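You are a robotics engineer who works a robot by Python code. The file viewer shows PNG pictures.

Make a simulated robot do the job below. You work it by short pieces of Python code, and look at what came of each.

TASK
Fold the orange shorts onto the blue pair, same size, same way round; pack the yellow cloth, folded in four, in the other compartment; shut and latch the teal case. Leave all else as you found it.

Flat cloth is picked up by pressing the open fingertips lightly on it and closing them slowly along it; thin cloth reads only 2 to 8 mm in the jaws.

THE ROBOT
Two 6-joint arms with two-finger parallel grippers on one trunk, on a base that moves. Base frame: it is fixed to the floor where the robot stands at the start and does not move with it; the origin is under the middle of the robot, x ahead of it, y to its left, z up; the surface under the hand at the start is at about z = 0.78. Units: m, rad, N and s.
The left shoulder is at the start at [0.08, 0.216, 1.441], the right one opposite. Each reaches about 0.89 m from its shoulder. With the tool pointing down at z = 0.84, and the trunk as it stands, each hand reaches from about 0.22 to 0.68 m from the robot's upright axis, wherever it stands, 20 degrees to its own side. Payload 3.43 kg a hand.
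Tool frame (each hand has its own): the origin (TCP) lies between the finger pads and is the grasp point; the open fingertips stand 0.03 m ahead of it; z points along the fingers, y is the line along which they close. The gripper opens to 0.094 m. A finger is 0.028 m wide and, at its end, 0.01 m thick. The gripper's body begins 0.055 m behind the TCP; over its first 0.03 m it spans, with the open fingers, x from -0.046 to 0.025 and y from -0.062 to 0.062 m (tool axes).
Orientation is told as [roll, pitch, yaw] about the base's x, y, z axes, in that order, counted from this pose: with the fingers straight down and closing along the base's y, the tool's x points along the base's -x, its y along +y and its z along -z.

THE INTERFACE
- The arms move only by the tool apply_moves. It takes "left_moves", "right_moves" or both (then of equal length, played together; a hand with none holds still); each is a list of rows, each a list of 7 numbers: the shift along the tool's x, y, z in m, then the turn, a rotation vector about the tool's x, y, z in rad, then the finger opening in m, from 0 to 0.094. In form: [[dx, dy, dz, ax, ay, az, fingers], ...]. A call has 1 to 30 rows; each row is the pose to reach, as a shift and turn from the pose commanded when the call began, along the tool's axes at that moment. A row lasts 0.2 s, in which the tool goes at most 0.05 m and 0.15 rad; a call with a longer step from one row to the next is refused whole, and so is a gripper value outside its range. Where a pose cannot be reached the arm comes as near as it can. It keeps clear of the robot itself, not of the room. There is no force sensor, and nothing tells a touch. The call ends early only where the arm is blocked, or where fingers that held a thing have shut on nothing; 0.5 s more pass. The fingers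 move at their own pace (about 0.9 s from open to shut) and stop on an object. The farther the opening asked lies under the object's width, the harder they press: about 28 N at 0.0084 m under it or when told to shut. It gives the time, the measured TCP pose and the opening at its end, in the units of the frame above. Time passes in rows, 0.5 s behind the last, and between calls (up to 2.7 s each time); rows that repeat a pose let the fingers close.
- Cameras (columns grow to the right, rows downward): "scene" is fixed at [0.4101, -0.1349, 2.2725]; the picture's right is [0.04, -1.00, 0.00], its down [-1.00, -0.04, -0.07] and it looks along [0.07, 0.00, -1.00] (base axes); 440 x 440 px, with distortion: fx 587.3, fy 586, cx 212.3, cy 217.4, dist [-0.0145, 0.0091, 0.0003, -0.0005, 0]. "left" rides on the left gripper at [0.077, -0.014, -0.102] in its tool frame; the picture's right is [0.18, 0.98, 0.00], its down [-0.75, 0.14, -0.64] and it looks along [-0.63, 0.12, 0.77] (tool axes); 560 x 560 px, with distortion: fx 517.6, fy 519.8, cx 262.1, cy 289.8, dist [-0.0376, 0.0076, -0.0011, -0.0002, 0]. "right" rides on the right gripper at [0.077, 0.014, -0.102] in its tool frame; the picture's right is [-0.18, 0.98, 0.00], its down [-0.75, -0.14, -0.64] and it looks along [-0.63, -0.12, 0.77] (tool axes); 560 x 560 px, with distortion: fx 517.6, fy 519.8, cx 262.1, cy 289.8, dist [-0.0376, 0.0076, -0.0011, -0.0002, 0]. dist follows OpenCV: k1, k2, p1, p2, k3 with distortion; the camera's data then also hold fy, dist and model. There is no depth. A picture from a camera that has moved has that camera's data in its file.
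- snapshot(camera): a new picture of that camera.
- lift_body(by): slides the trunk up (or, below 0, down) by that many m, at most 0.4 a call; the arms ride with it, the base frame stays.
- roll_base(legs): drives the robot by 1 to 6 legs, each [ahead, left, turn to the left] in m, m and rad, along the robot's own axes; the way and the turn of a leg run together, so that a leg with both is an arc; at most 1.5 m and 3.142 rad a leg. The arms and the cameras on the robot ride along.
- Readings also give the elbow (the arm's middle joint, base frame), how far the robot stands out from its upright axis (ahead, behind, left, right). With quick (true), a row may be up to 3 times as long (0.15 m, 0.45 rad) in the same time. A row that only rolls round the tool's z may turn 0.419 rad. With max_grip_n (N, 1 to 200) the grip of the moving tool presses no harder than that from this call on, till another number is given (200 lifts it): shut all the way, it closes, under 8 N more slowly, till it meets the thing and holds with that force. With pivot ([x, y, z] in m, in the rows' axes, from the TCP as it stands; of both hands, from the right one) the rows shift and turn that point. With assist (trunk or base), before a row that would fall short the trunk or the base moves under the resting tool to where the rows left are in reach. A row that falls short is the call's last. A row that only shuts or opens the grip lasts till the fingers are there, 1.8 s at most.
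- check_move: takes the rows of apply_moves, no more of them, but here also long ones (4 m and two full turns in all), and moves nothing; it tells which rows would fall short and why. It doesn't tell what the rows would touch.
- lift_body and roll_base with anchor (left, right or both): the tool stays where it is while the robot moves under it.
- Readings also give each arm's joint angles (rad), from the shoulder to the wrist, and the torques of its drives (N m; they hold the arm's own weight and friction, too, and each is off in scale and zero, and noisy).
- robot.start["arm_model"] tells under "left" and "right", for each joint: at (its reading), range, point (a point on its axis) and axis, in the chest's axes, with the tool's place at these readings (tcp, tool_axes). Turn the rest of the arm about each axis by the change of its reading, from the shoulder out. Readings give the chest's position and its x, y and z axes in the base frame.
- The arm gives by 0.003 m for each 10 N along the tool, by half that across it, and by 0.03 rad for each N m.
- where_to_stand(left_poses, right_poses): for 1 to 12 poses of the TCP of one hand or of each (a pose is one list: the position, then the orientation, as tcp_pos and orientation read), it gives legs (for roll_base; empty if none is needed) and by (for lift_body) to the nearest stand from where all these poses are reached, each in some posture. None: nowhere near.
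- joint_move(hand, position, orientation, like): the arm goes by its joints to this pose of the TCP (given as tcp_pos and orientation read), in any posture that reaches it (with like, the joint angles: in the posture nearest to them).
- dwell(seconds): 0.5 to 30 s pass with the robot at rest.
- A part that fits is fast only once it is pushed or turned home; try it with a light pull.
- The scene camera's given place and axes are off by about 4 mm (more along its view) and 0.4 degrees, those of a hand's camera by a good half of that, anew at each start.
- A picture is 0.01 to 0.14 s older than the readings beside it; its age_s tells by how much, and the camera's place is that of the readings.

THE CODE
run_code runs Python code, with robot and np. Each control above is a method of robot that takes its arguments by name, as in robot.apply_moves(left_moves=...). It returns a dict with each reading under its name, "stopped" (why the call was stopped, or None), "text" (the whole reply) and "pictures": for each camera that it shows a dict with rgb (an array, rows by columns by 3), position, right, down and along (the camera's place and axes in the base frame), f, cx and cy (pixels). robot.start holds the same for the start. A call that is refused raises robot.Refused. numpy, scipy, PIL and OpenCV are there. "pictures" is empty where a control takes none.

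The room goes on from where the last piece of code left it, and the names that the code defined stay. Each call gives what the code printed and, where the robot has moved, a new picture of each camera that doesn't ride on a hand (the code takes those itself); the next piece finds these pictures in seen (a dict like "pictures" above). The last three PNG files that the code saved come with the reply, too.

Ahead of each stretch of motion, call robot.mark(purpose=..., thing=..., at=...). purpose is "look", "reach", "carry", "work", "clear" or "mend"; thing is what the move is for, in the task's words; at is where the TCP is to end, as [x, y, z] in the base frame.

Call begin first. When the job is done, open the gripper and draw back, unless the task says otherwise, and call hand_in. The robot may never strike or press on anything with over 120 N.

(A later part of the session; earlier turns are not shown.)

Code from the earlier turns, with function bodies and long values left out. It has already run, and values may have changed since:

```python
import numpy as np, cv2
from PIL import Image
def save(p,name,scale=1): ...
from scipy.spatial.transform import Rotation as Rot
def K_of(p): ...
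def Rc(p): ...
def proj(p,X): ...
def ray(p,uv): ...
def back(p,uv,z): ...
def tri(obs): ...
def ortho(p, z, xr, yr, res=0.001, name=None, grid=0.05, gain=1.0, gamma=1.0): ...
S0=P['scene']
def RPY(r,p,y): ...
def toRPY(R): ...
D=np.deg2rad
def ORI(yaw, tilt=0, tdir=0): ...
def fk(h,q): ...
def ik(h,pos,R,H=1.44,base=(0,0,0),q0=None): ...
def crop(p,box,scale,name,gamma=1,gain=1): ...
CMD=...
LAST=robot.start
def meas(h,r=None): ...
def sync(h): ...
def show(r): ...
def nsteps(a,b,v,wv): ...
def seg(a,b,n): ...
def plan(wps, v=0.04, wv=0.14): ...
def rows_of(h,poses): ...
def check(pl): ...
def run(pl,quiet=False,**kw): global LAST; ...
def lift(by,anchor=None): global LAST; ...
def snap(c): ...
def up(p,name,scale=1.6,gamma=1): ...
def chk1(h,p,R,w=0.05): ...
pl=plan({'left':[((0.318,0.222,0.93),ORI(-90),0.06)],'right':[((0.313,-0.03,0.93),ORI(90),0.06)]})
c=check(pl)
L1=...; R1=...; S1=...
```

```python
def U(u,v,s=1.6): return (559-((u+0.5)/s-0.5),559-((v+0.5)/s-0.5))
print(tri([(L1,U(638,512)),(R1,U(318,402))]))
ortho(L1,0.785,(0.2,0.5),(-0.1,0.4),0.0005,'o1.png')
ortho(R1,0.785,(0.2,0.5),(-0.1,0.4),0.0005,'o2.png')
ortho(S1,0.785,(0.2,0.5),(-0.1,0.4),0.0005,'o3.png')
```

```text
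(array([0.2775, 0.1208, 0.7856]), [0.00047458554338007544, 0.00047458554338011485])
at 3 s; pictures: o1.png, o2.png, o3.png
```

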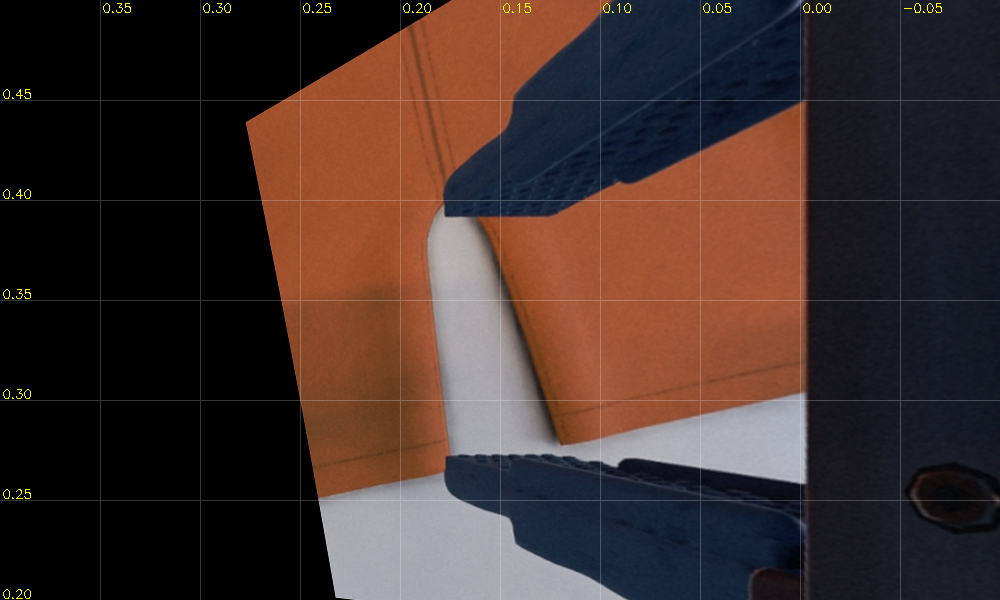

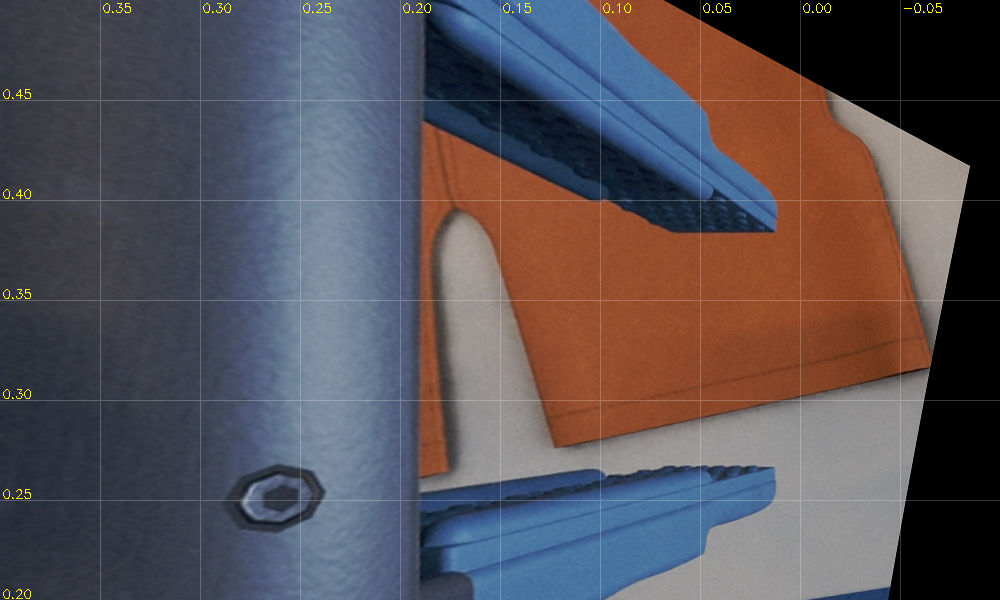

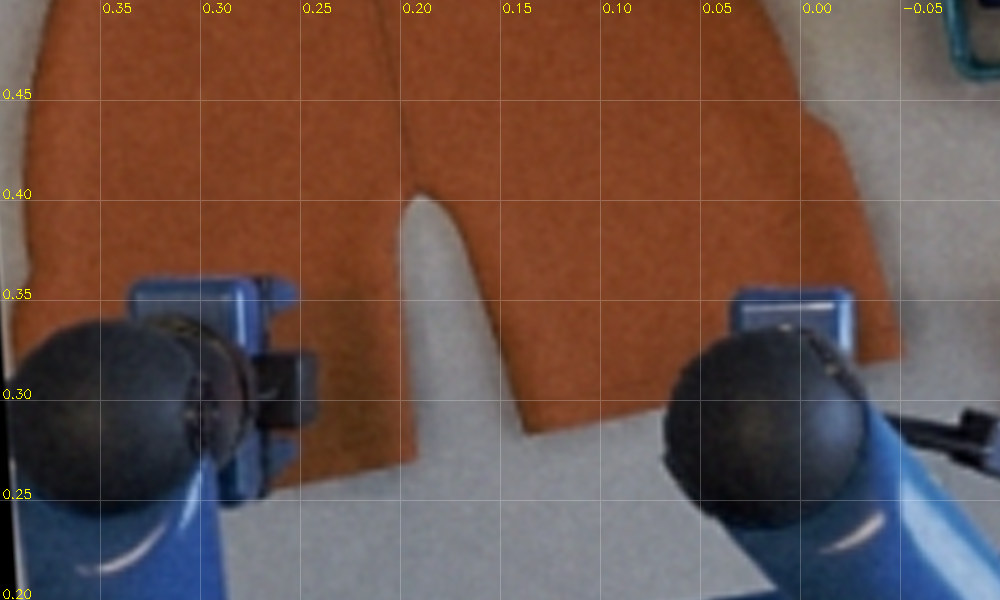

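```python
def align(a,b):
    a=a/np.linalg.norm(a);b=b/np.linalg.norm(b);v=np.cross(a,b)
    return Rot.from_rotvec(v/np.linalg.norm(v)*np.arcsin(np.linalg.norm(v))).as_matrix()
SC=align(np.array([0.2835,0.137,0.785])-S0['position'],np.array([0.2775,0.121,0.785])-S0['position'])
def fixs(p):
    q=dict(p)
    for k in('right','down','along'): q[k]=SC@np.array(p[k])
    return q
def scene(): return fixs(snap('scene'))
def roll(legs,anchor=None):
    global LAST
    r=robot.roll_base(legs=legs) if anchor is None else robot.roll_base(legs=legs,anchor=anchor)
    LAST=r
    for h in CMD:
        if anchor not in(h,'both'): sync(h)
    print(r['robot x, y, heading']);show(r);return r
robot.mark(purpose='reach',thing='orange shorts',at=[0.265,0.283,0.93])
roll([[0,0,D(12)]])
L2=snap('left');R2=snap('right');S2=scene()
ortho(L2,0.785,(0.15,0.5),(-0.1,0.45),0.0005,'o1.png')
ortho(R2,0.785,(0.15,0.5),(-0.1,0.45),0.0005,'o2.png')
ortho(fixs(S1),0.785,(0.15,0.85),(-0.65,0.5),0.0008,'o3.png',gamma=0.8)
```

```text
[-0.0004, 0.002, 0.199]
t 4.2 stopped None chest [0.0005, -0.0011, 1.4404]
  left [0.2685 0.2794 0.9303] [  0.1   0.1 -78.4] w 0.0601 err mm [0. 0. 0.] rot [0. 0. 0.] 
     q [0.026, -0.318, 0.0, 2.164, -0.002, -1.843, -1.592] tq [-0.25, 3.11, -0.21, 7.22, -0.11, 0.08, 0.01]
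  right [0.3127 0.0312 0.93  ] [  0.2   0.2 101.2] w 0.0601 err mm [0. 0. 0.] rot [0. 0. 0.] 
     q [-0.674, -0.145, 0.0, 2.016, 0.0, -1.876, -0.894] tq [0.46, 8.35, 1.43, 8.45, 0.37, -0.06, -0.22]
at 4 s; pictures: scene, o1.png, o2.png, o3.png
```

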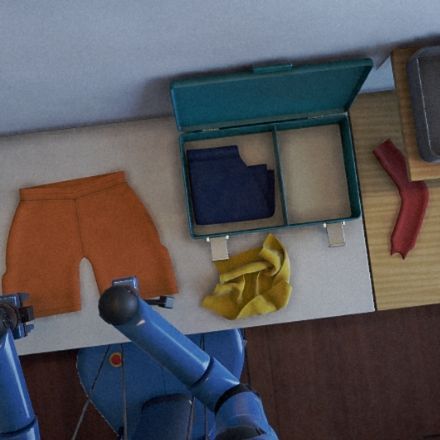

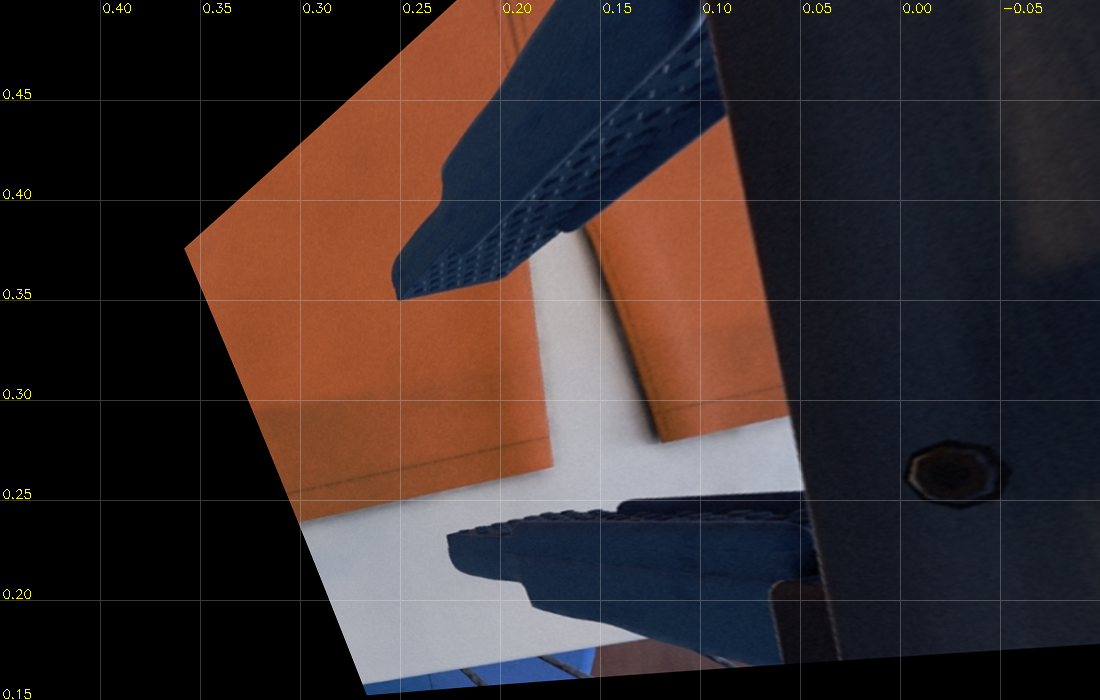

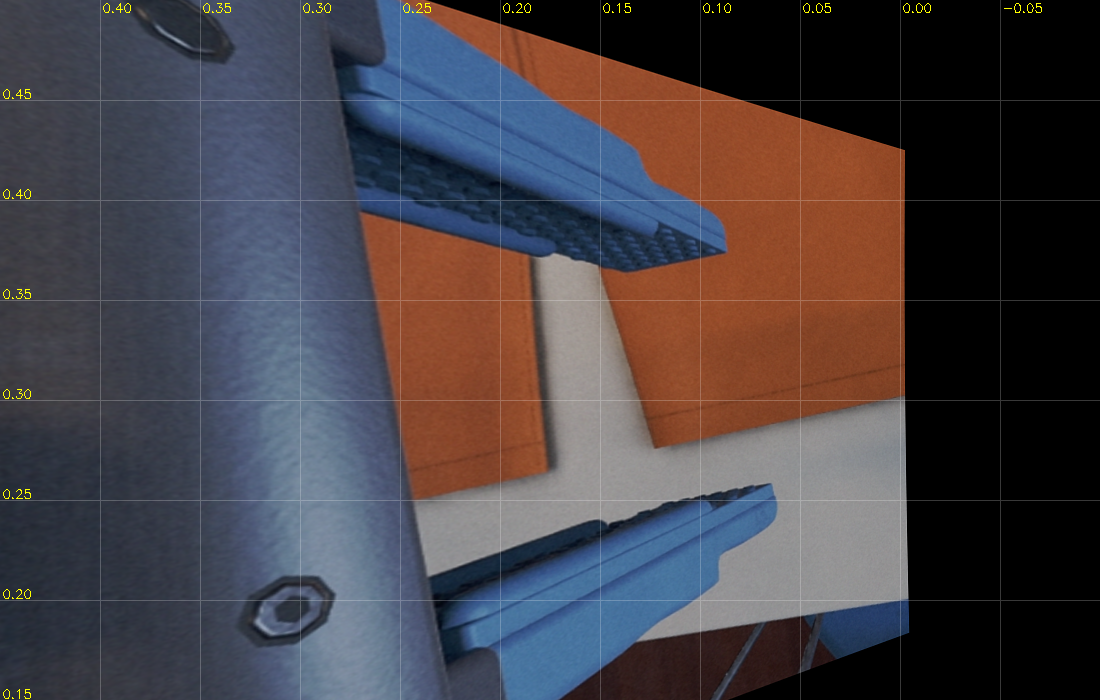

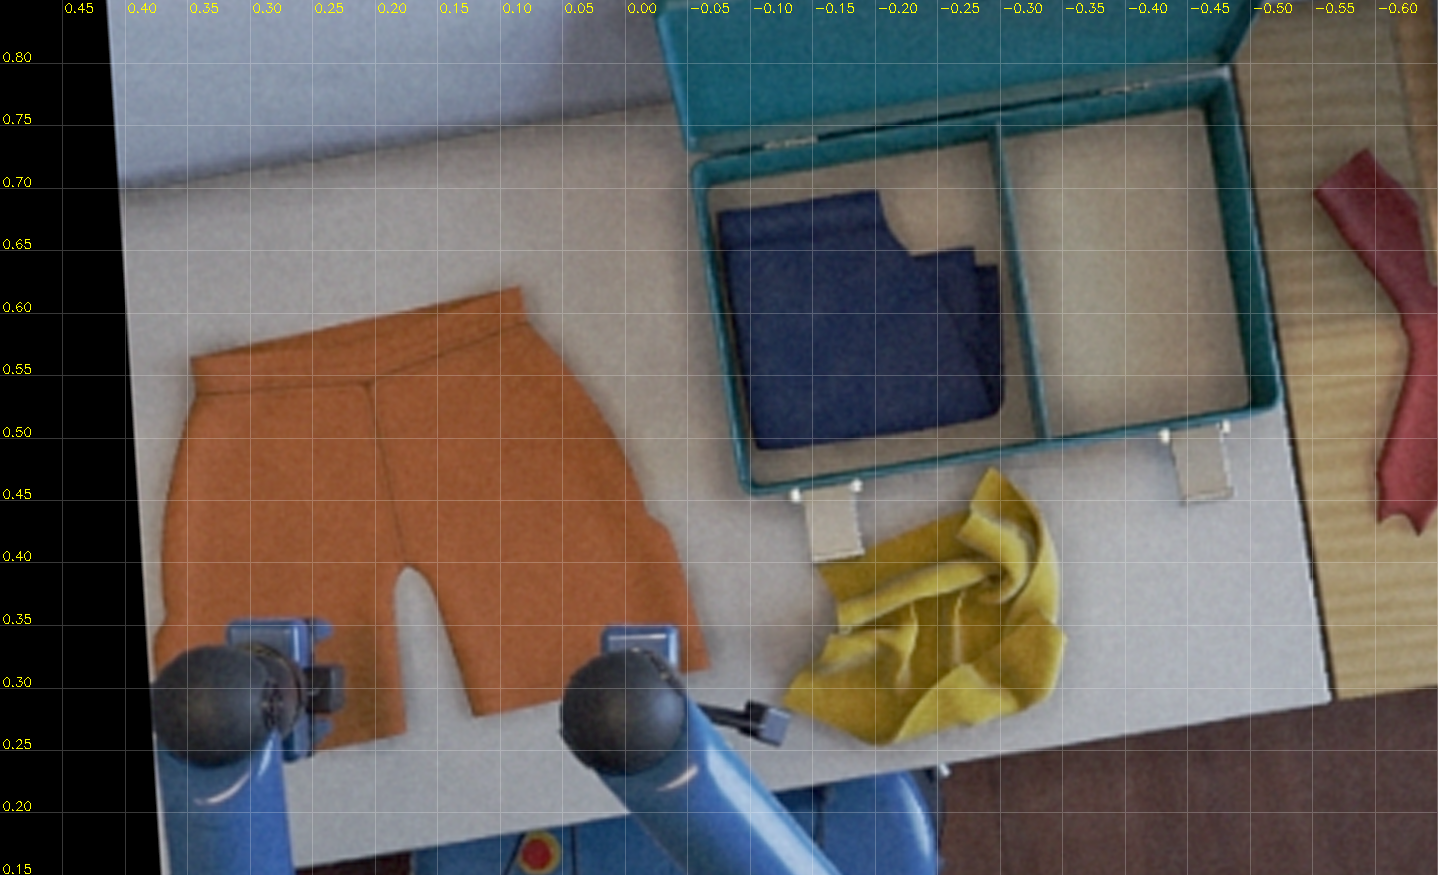

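```python
th=D(12);eu=np.array([np.cos(th),np.sin(th),0]);ev=np.array([-np.sin(th),np.cos(th),0]);O=np.array([0.271,0.149,0]);ez=np.array([0,0,1.])
def SP(u,v,z): return O+u*eu+v*ev+z*ez
RL=ORI(-78,3,12);RR=ORI(102,3,12)
pl=plan({'left':[(SP(0.016,0.125,0.83),RL,0.052),(SP(0.016,0.125,0.811),RL,0.052,3)],'right':[(SP(0.016,-0.125,0.83),RR,0.052),(SP(0.016,-0.125,0.811),RR,0.052,3)]},v=0.03)
c=check(pl)
if 'every row' in c['text']:
    robot.mark(purpose='reach',thing='orange shorts',at=list(SP(0.016,0.125,0.811)))
    run(pl)
    L3=snap('left');R3=snap('right')
    up(L3,'l.png');up(R3,'r.png')
```

```text
7 rows: every row is in reach
t 5.9 stopped None chest [-0.0002, -0.0002, 1.4405]
  left [0.2606 0.2752 0.8119] [  3.    0.  -78.1] w 0.0519 err mm [-0.1  0.6  0.9] rot [-0.   0.  -0.1] 
     q [0.014, -0.358, 0.0, 1.819, 0.0, -1.408, -1.574] tq [0.49, 1.73, -0.19, 5.91, 0.07, 0.27, -0.09]
  right [0.3125 0.0306 0.8117] [ -2.9   0.2 101.8] w 0.052 err mm [-0.1  0.5  0.7] rot [-0.2  0.  -0.2] 
     q [-0.695, -0.169, 0.0, 1.665, -0.035, -1.459, -0.881] tq [0.28, 8.13, 1.02, 7.12, 0.38, 0.0, -0.24]
at 6 s; pictures: scene, l.png, r.png
```

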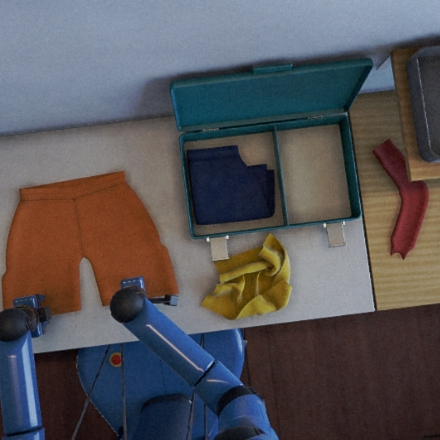

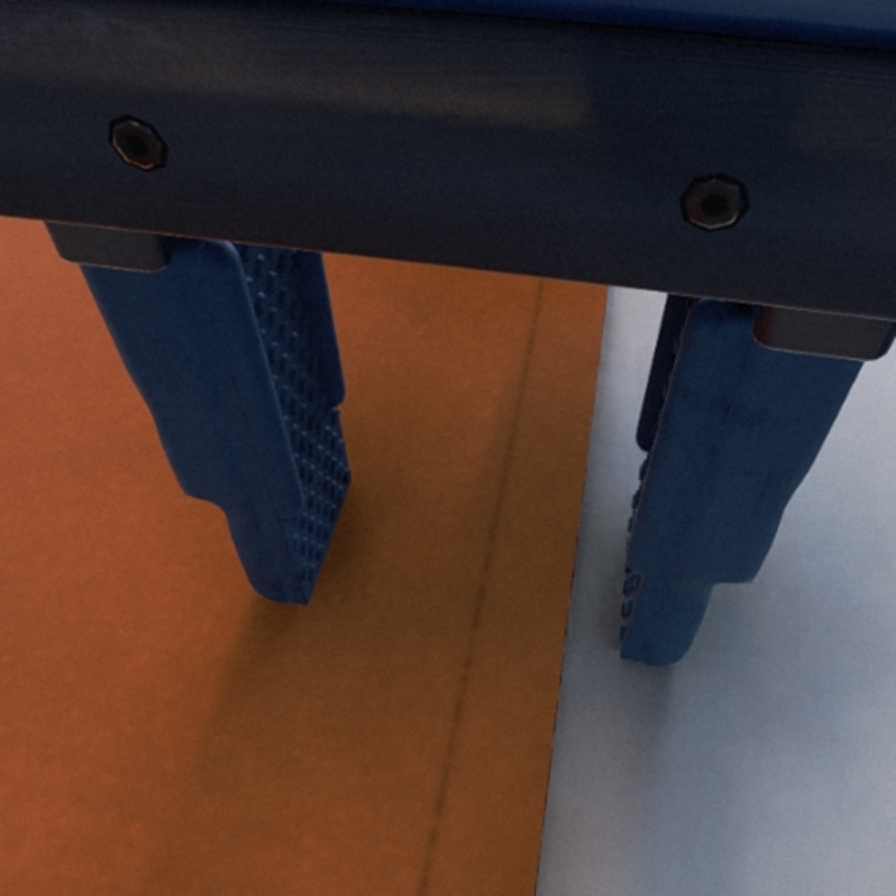

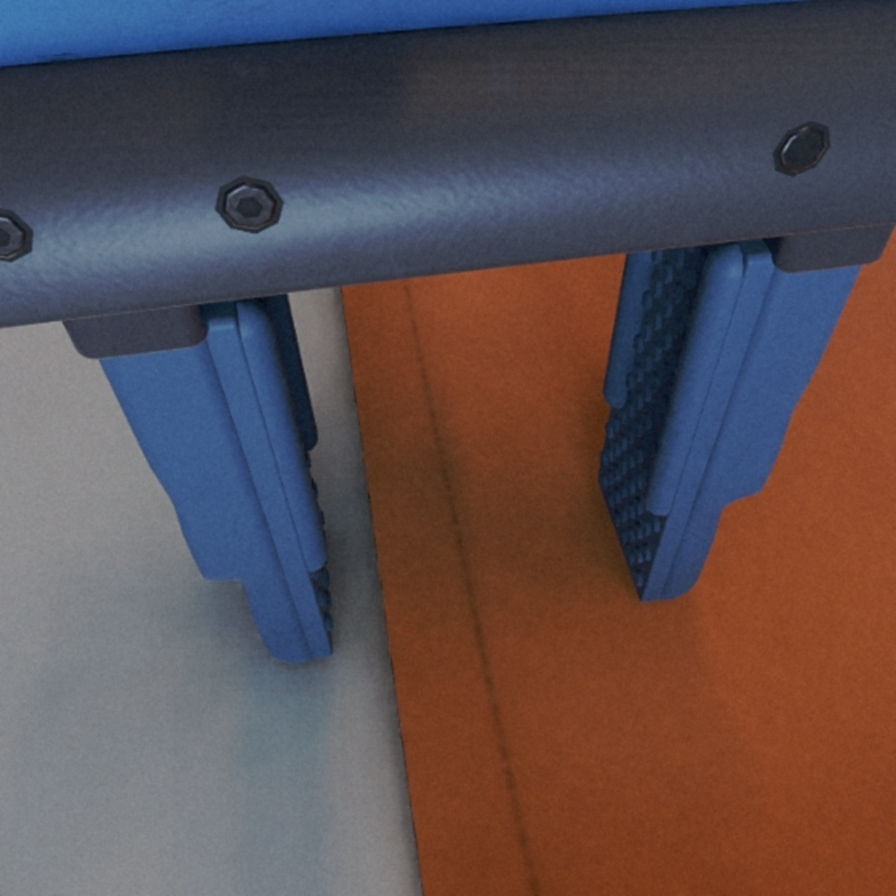

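```python
pl=plan({'left':[(SP(0.016,0.125,0.808),RL,0.052,2)],'right':[(SP(0.016,-0.125,0.808),RR,0.052,2)]},v=0.03)
run(pl)
L4=snap('left');R4=snap('right')
up(L4,'l.png');up(R4,'r.png')
```

```text
t 6.6 stopped None chest [-0.0011, -0.0009, 1.4407]
  left [0.2607 0.2752 0.8117] [  2.8   0.1 -78.1] w 0.0519 err mm [0.  0.6 3.7] rot [ 0.1  0.2 -0.1] 
     q [0.014, -0.354, 0.0, 1.813, 0.0, -1.414, -1.574] tq [-0.01, 0.31, -0.3, 3.3, 0.27, 0.48, -0.05]
  right [0.3126 0.0306 0.8116] [ -2.7   0.1 101.8] w 0.0519 err mm [-0.   0.5  3.6] rot [-0.2  0.3 -0.2] 
     q [-0.691, -0.166, 0.0, 1.662, -0.031, -1.459, -0.885] tq [-0.24, 6.79, 1.07, 5.17, 0.6, 0.1, -0.25]
at 7 s; pictures: scene, l.png, r.png
```

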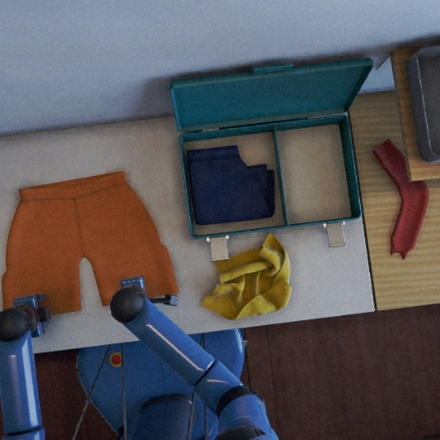

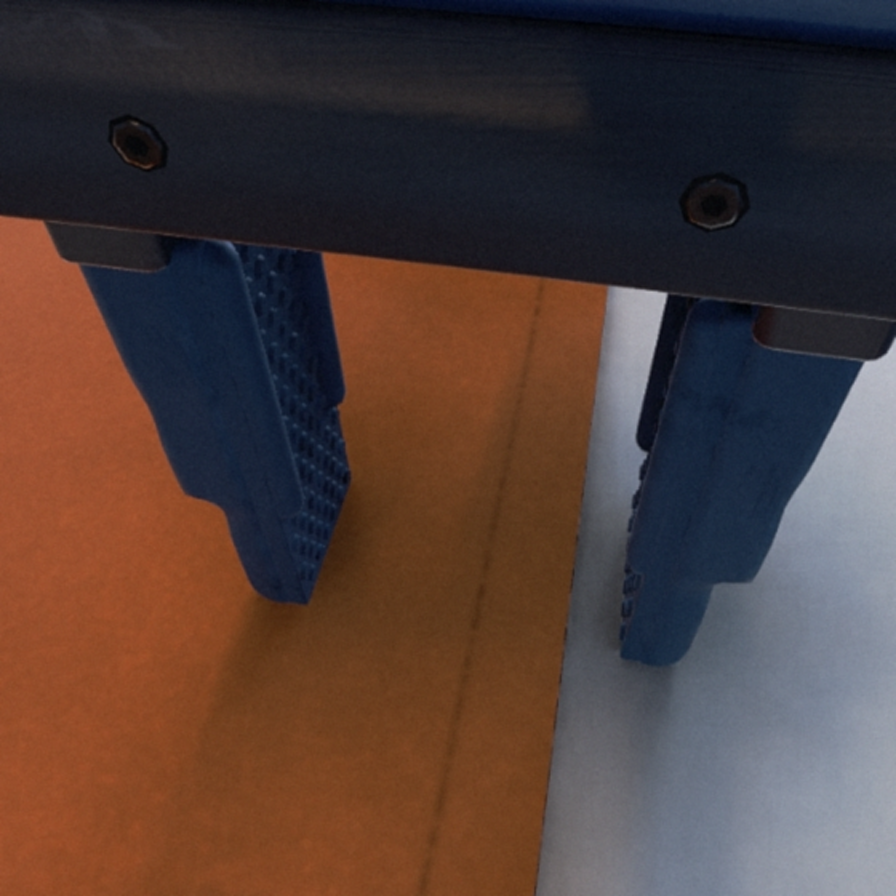

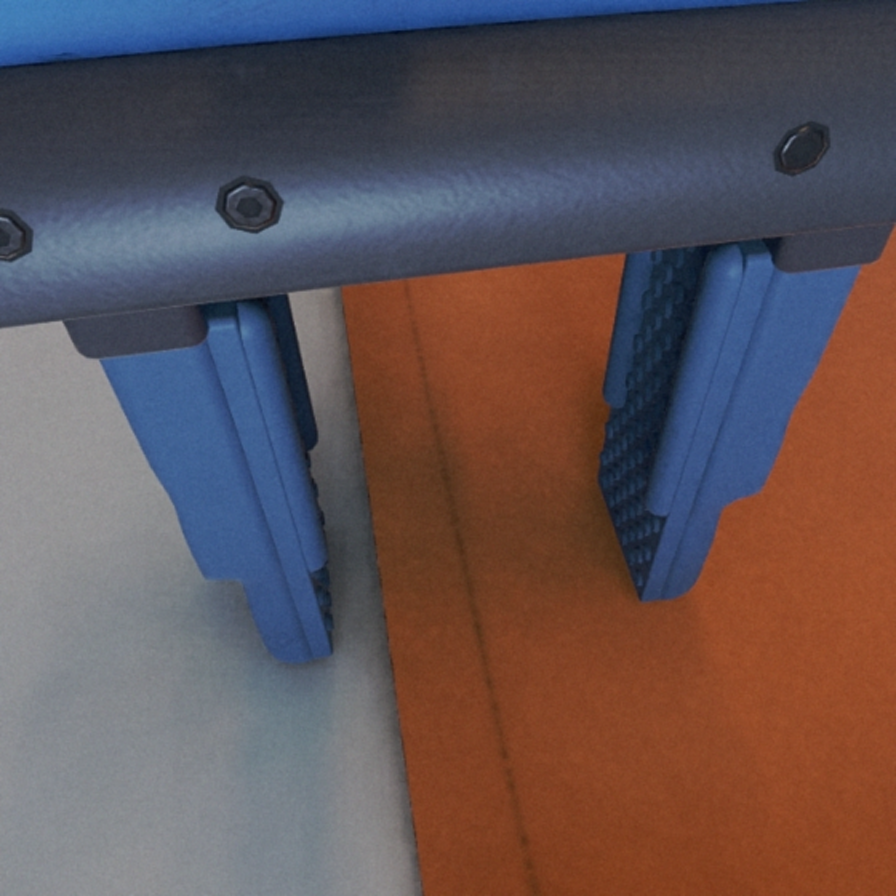

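```python
ZT=0.780
def zc(t,w): return ZT+0.03*np.cos(D(t))+(w/2+0.003)*abs(np.sin(D(t)))
wl=[];wr=[]
for i,w in enumerate(np.r_[0.052,np.linspace(0.046,0.0,8),0,0]):
    t=1.0;u=0.016+(0.052-w)*0.4;z=zc(t,w)-0.0015
    wl.append((SP(u,0.125,z),ORI(-78,t,12),w));wr.append((SP(u,-0.125,z),ORI(102,t,12),w))
robot.mark(purpose='reach',thing='orange shorts',at=list(wl[-1][0]))
run(plan({'left':wl,'right':wr}))
L4=snap('left');R4=snap('right')
up(L4,'l.png');up(R4,'r.png')
```

```text
t 9.0 stopped None chest [-0.0031, -0.0015, 1.4405]
  left [0.2794 0.2787 0.814 ] [  1.2   0.  -78. ] w 0.0082 err mm [-1.6 -0.2  5.5] rot [ 0.  -0.2  0. ] 
     q [0.014, -0.286, 0.0, 1.77, 0.0, -1.464, -1.573] tq [0.1, 2.01, -0.27, 3.62, -0.05, 0.89, -0.02]
  right [0.3307 0.0351 0.8138] [ -1.   -0.1 101.7] w 0.0085 err mm [-2.3  0.7  5.3] rot [ 0.1 -0.  -0.3] 
     q [-0.639, -0.11, 0.0, 1.614, -0.009, -1.491, -0.939] tq [0.54, 7.51, 1.36, 3.97, -0.05, 0.56, -0.22]
at 9 s; pictures: scene, l.png, r.png
```

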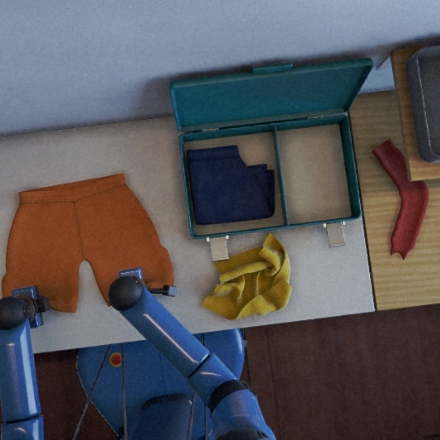

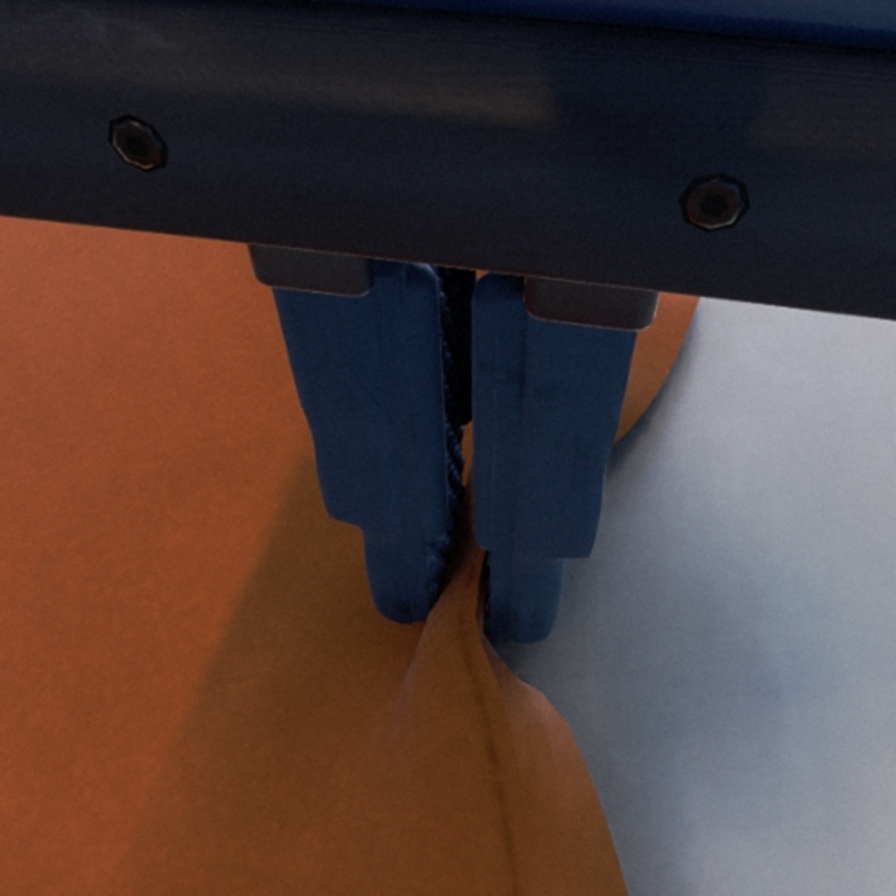

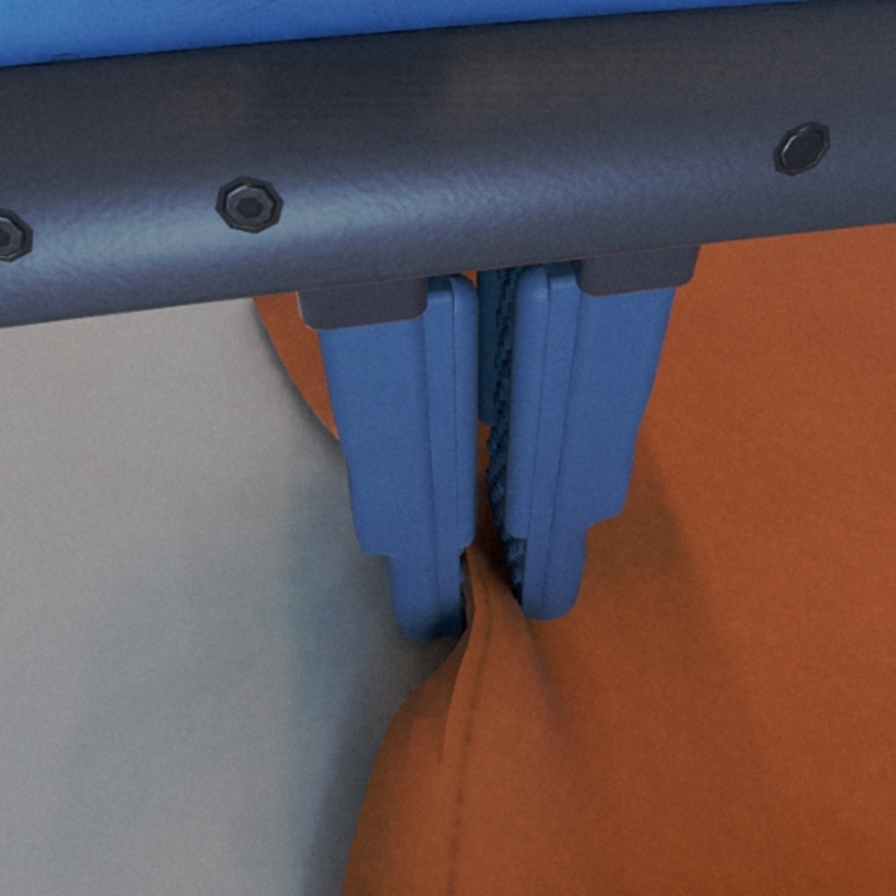

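```python
def ortho2(p,z,ur,vr,res,name,yaw=12,org=None,grid=0.05,gamma=1.0):
    # rectified in a turned frame: up=+u, right=-v
    org=O if org is None else np.array([org[0],org[1],0.])
    Rz=Rot.from_euler('z',D(yaw)).as_matrix()
    q=dict(p);q['position']=Rz.T@(np.array(p['position'])-org)
    for k in('right','down','along'): q[k]=Rz.T@np.array(p[k])
    return ortho(q,z,ur,vr,res,name,grid=grid,gamma=gamma)
S3=scene()
ortho2(S3,0.785,(-0.1,0.4),(-0.3,0.3),0.0006,'o1.png',gamma=0.8)
ortho2(fixs(S1),0.785,(-0.1,0.4),(-0.3,0.3),0.0006,'o2.png',gamma=0.8)
ortho2(S3,0.80,(0.4,0.8),(-0.65,-0.1),0.0005,'o3.png',yaw=8.5,org=(0,0),gamma=0.6)
```

```text
at 9 s; pictures: o1.png, o2.png, o3.png
```

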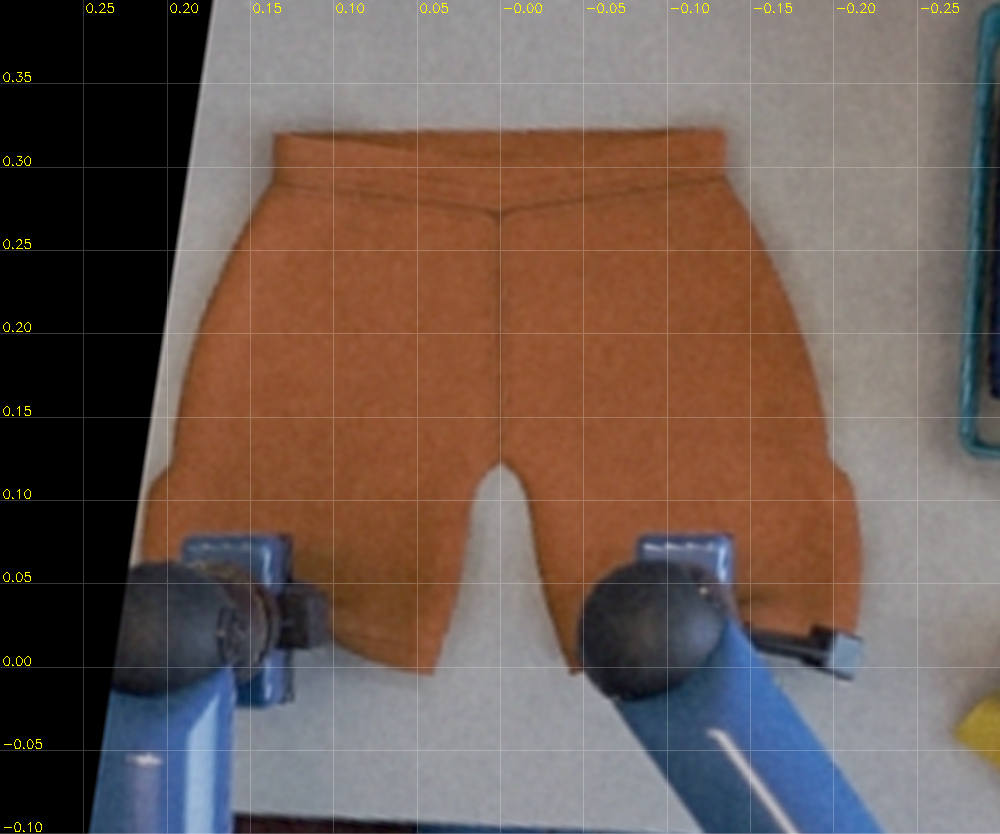

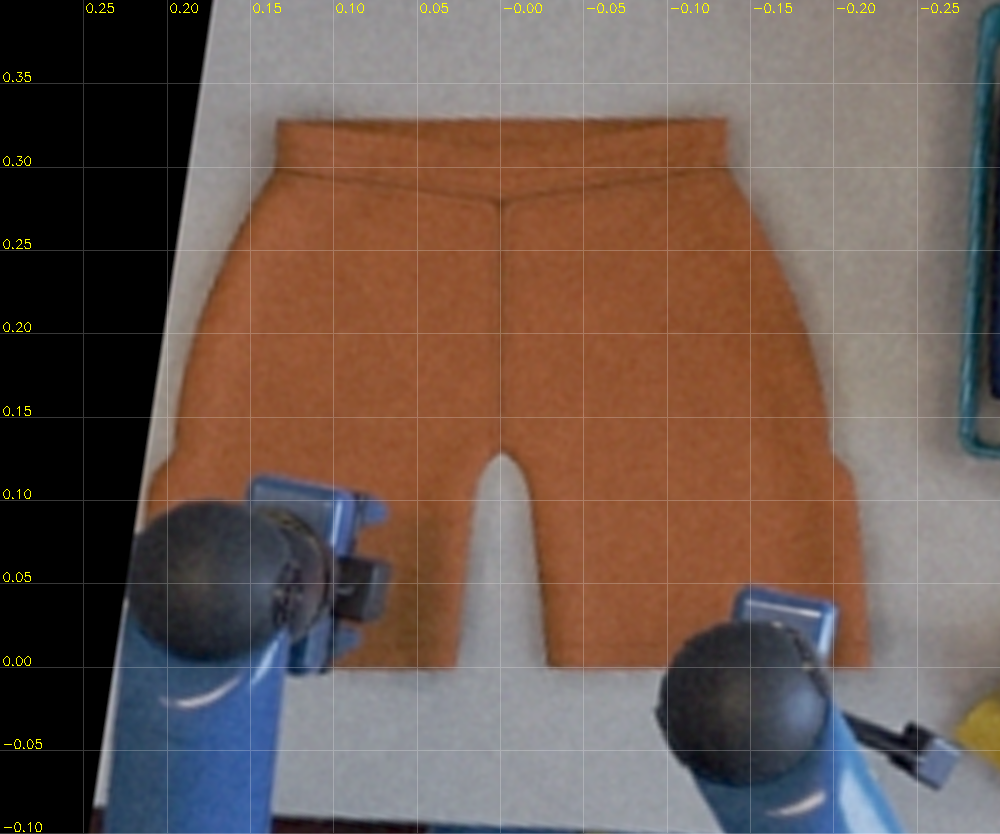

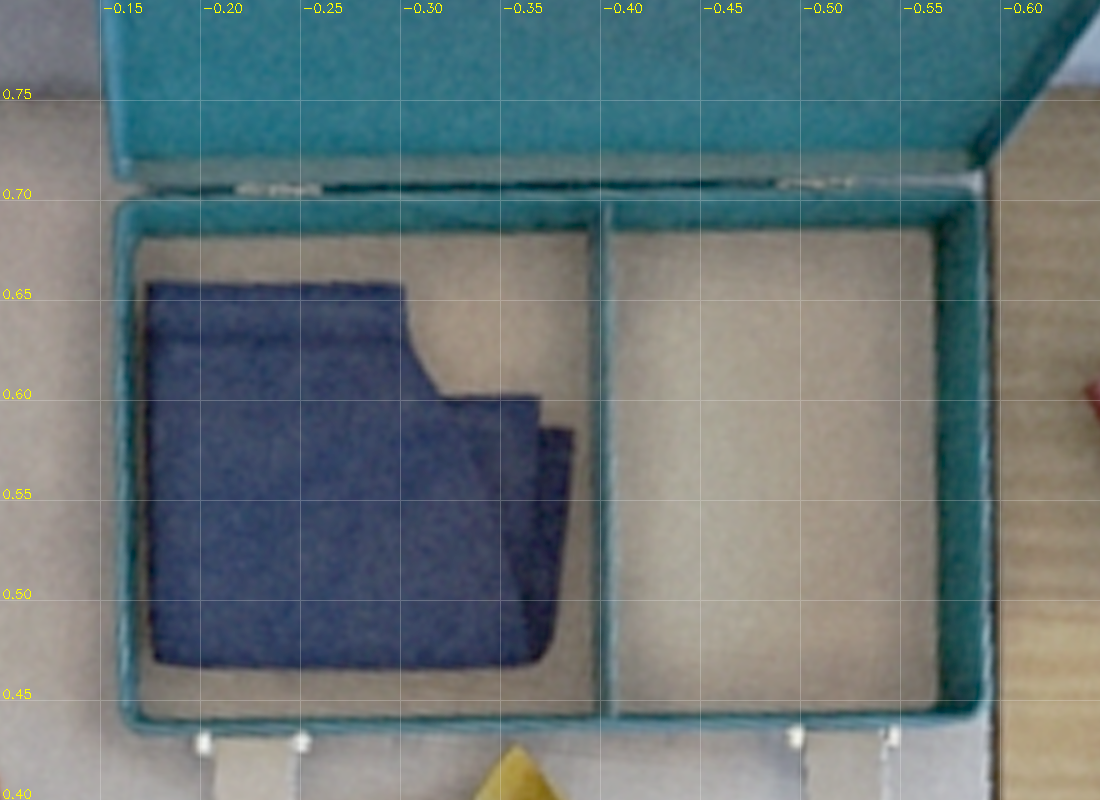

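```python
def base(): 
    c=LAST['chest position'];a=LAST['chest axes'][0]
    return (c[0],c[1],np.arctan2(a[1],a[0]))
def Hc(): return LAST['chest position'][2]
def tip2tcp(tip,R): return np.array(tip)-0.03*R[:,2]
def arcB1(ph):
    u=0.127-0.091*np.cos(D(ph));z=0.784+0.016*ph/180+0.074*np.sin(D(ph))
    t=np.interp(ph,[0,45,90,180],[1,8,2,-25])
    return u,z,t
def poseB1(ph,w=0):
    u,z,t=arcB1(ph);RL=ORI(-78,t,12);RR=ORI(102,t,12)
    return (tip2tcp(SP(u,0.126,z),RL),RL,w),(tip2tcp(SP(u,-0.126,z),RR),RR,w)
for H in(1.38,1.36):
  for ph in(90,120,150,180):
    a,b=poseB1(ph)
    qa,ea=ik('left',a[0],a[1],H,base(),LAST['left_joint angles']);qb,eb=ik('right',b[0],b[1],H,base(),LAST['right_joint angles'])
    print(H,ph,qa.round(2),round(ea,4),qb.round(2),round(eb,4))
ps=[poseB1(ph) for ph in np.arange(10,91,10)]
pl=plan({'left':[p[0] for p in ps],'right':[p[1] for p in ps]})
c=check(pl)
if 'every row' in c['text']:
    robot.mark(purpose='work',thing='orange shorts',at=list(poseB1(180)[0][0]))
    run(pl)
    L4=snap('left');R4=snap('right')
    up(L4,'l.png');up(R4,'r.png')
    ortho2(scene(),0.785,(-0.1,0.4),(-0.3,0.3),0.0006,'o1.png',gamma=0.8)
```

```text
1.38 90 [ 0.02 -0.03  0.    1.98  0.   -1.92 -1.58] 0.0 [-0.5   0.11  0.    1.82 -0.02 -1.9  -1.09] 0.0
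1.38 120 [ 0.02  0.19  0.    1.69 -0.   -2.   -1.57] 0.0 [-0.42  0.3   0.    1.53  0.05 -1.94 -1.15] 0.0
1.38 150 [ 0.02  0.38  0.    1.32 -0.   -1.98 -1.57] 0.0 [-0.36  0.5   0.    1.13  0.1  -1.89 -1.2 ] 0.0
1.38 180 [ 0.02  0.56  0.    0.87 -0.   -1.87 -1.57] 0.0 [-0.34  0.76  0.    0.5   0.14 -1.68 -1.26] 0.0
1.36 90 [ 0.02 -0.01  0.    2.03  0.   -1.98 -1.58] 0.0 [-0.5   0.12  0.    1.87 -0.02 -1.96 -1.09] 0.0
1.36 120 [ 0.02  0.18  0.    1.75 -0.   -2.01 -1.58] 0.0108 [-0.42  0.31  0.    1.58  0.05 -2.   -1.15] 0.0
1.36 150 [ 0.02  0.37  0.    1.38 -0.   -2.01 -1.57] 0.0071 [-0.36  0.5   0.    1.19  0.1  -1.95 -1.19] 0.0
1.36 180 [ 0.02  0.55  0.    0.96 -0.   -1.95 -1.57] 0.0 [-0.34  0.71  0.    0.67  0.14 -1.79 -1.24] 0.0
9 rows: every row is in reach
t 11.3 stopped None chest [-0.0003, -0.0002, 1.4404]
  left [0.3672 0.2985 0.8968] [  2.1  -0.1 -78. ] w 0.0036 err mm [-0.8  0.1  0.8] rot [-0.1 -0.1  0. ] 
     q [0.016, -0.066, 0.0, 1.833, 0.002, -1.73, -1.574] tq [0.01, 7.15, -0.27, 7.76, 0.03, 0.24, -0.03]
  right [0.4202 0.0524 0.896 ] [ -2.1   0.  101.8] w 0.0043 err mm [-0.2  0.5  0. ] rot [ 0.  -0.1 -0.2] 
     q [-0.504, 0.073, 0.0, 1.674, -0.017, -1.714, -1.079] tq [-0.6, 14.55, 1.19, 8.9, 0.21, 0.08, -0.11]
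at 12 s; pictures: scene, l.png, r.png, o1.png
```

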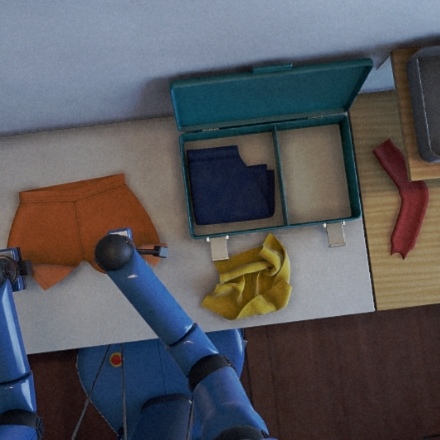

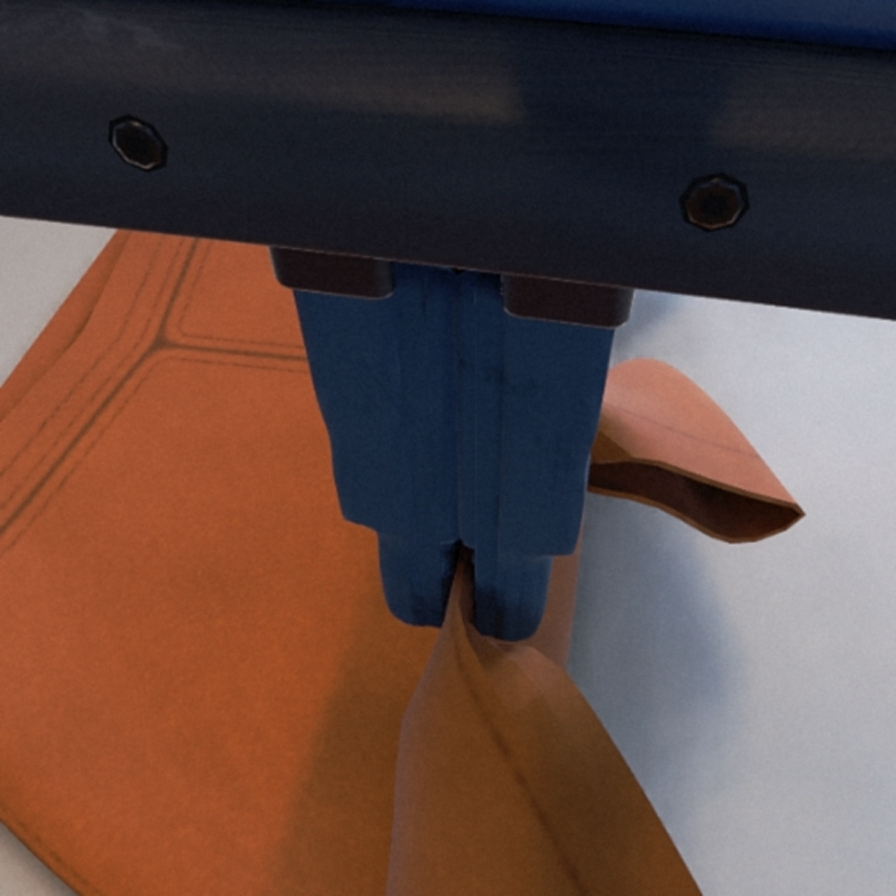

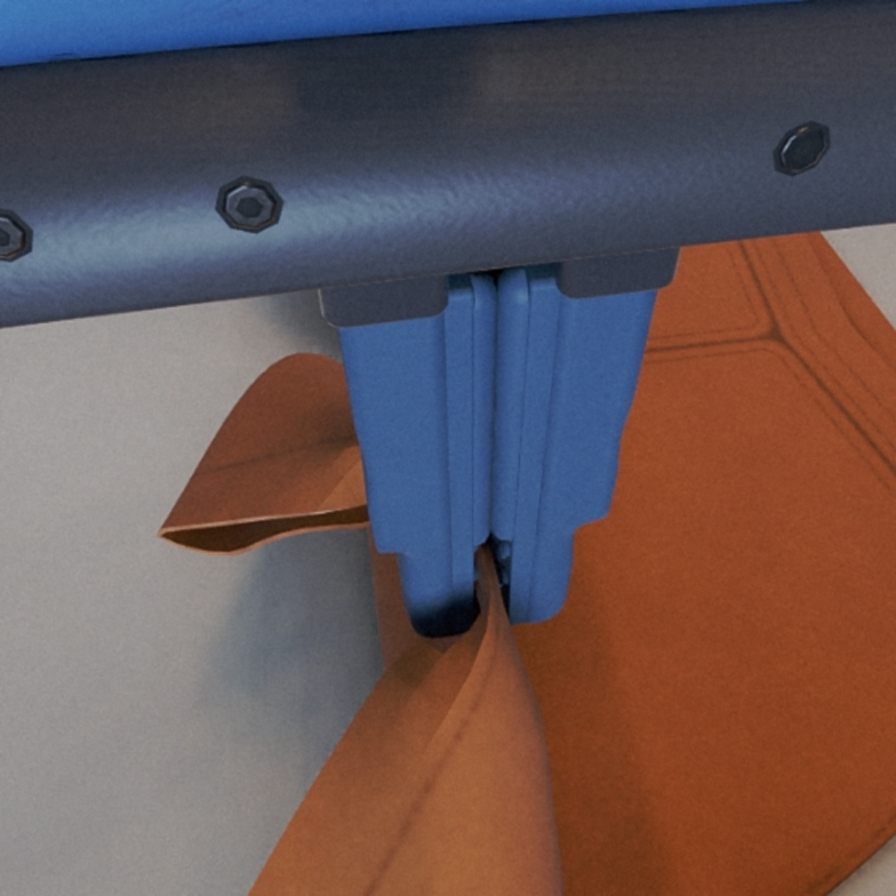

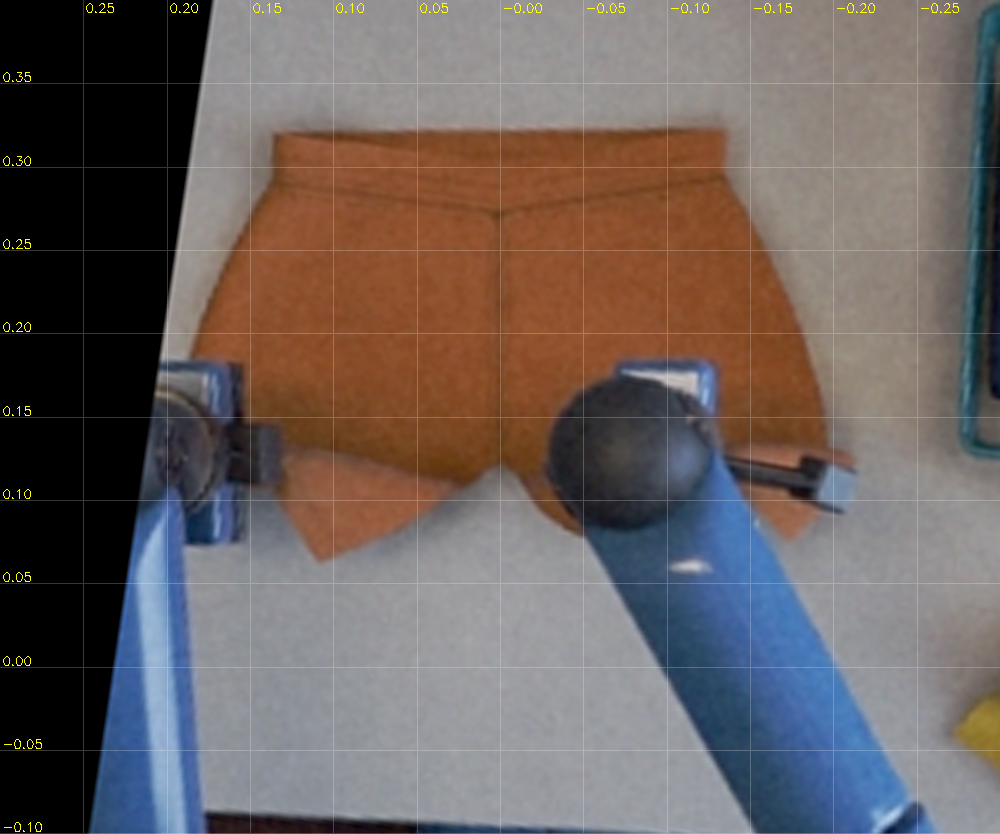

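```python
def arcB1(ph):
    u=0.127-0.091*np.cos(D(ph));z=0.784+0.018*ph/180+0.074*np.sin(D(ph))
    t=np.interp(ph,[0,45,90,120,150,180],[1,8,2,-3,-14,-28])
    return u,z,t
for ph in range(90,181,10):
    a,b=poseB1(ph)
    qa,ea=ik('left',a[0],a[1],1.37,base(),LAST['left_joint angles']);qb,eb=ik('right',b[0],b[1],1.37,base(),LAST['right_joint angles'])
    print(ph,qa.round(2),round(ea,4),qb.round(2),round(eb,4))
robot.mark(purpose='work',thing='orange shorts',at=list(poseB1(180)[0][0]))
lift(-0.07,anchor='both')
ps=[poseB1(ph) for ph in np.arange(100,181,10)]
pl=plan({'left':[p[0] for p in ps],'right':[p[1] for p in ps]})
c=check(pl)
if 'every row' in c['text']:
    run(pl)
L4=snap('left');R4=snap('right')
up(L4,'l.png');up(R4,'r.png')
ortho2(scene(),0.785,(-0.1,0.4),(-0.3,0.3),0.0006,'o1.png',gamma=0.8)
```

```text
90 [ 0.01 -0.03  0.    2.01  0.   -1.95 -1.57] 0.0 [-0.5   0.11  0.    1.86 -0.02 -1.93 -1.09] 0.0
100 [ 0.01  0.03  0.    1.95 -0.   -1.97 -1.57] 0.0 [-0.48  0.16  0.    1.79 -0.   -1.95 -1.11] 0.0
110 [ 0.01  0.09  0.    1.87 -0.   -1.98 -1.57] 0.0 [-0.45  0.21  0.    1.71  0.01 -1.95 -1.13] 0.0
120 [ 0.01  0.14  0.    1.79 -0.   -1.99 -1.57] 0.0 [-0.43  0.26  0.    1.63  0.02 -1.94 -1.14] 0.0
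130 [ 0.01  0.21  0.    1.67 -0.   -2.   -1.57] 0.0 [-0.41  0.33  0.    1.51  0.05 -1.94 -1.16] 0.0
140 [ 0.01  0.28  0.    1.54 -0.   -2.01 -1.57] 0.0 [-0.39  0.4   0.    1.37  0.07 -1.94 -1.18] 0.0
150 [ 0.01  0.35  0.    1.41 -0.   -2.   -1.57] 0.0 [-0.37  0.46  0.    1.23  0.09 -1.92 -1.19] 0.0
160 [ 0.01  0.42  0.    1.24 -0.   -1.99 -1.57] 0.0 [-0.35  0.55  0.    1.04  0.11 -1.89 -1.21] 0.0
170 [ 0.01  0.5   0.    1.06 -0.   -1.97 -1.57] 0.0 [-0.34  0.65  0.    0.81  0.13 -1.84 -1.23] 0.0
180 [ 0.01  0.59  0.    0.84 -0.   -1.92 -1.57] 0.0 [-0.33  0.81  0.    0.43  0.15 -1.71 -1.27] 0.0
t 14.0 stopped None chest [0.0003, -0.0, 1.3731]
  left [0.3683 0.2992 0.8968] [  2.1  -0.1 -78. ] w 0.0036 err mm [0.3 0.8 0.8] rot [-0.1 -0.1  0. ] 
     q [0.017, -0.03, 0.0, 2.009, 0.002, -1.943, -1.576] tq [0.21, 7.16, -0.31, 6.98, -0.02, 0.27, -0.04]
  right [0.4198 0.0528 0.8964] [ -2.1   0.  101.8] w 0.0043 err mm [-0.6  0.9  0.4] rot [ 0.  -0.1 -0.2] 
     q [-0.506, 0.101, 0.0, 1.854, -0.019, -1.923, -1.08] tq [-0.21, 14.37, 1.26, 7.94, 0.26, 0.0, -0.17]
9 rows: every row is in reach
t 16.4 stopped None chest [-0.0002, -0.0001, 1.3711]
  left [0.4711 0.3211 0.8291] [-27.8  -0.2 -78. ] w 0.0036 err mm [-0.7  0.6  0.6] rot [-0.1 -0.2  0. ] 
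     q [0.016, 0.585, 0.0, 0.852, 0.002, -1.922, -1.576] tq [0.24, 16.45, -0.22, 6.74, -0.05, -0.4, -0.01]
  right [0.5239 0.0743 0.829 ] [ 27.8   0.  101.9] w 0.0035 err mm [-0.3  0.3  0.5] rot [ 0.  -0.2 -0.1] 
     q [-0.332, 0.798, 0.0, 0.457, 0.148, -1.717, -1.264] tq [-0.29, 27.43, 1.34, 7.12, 0.44, -1.11, -0.14]
at 17 s; pictures: scene, l.png, r.png, o1.png
```

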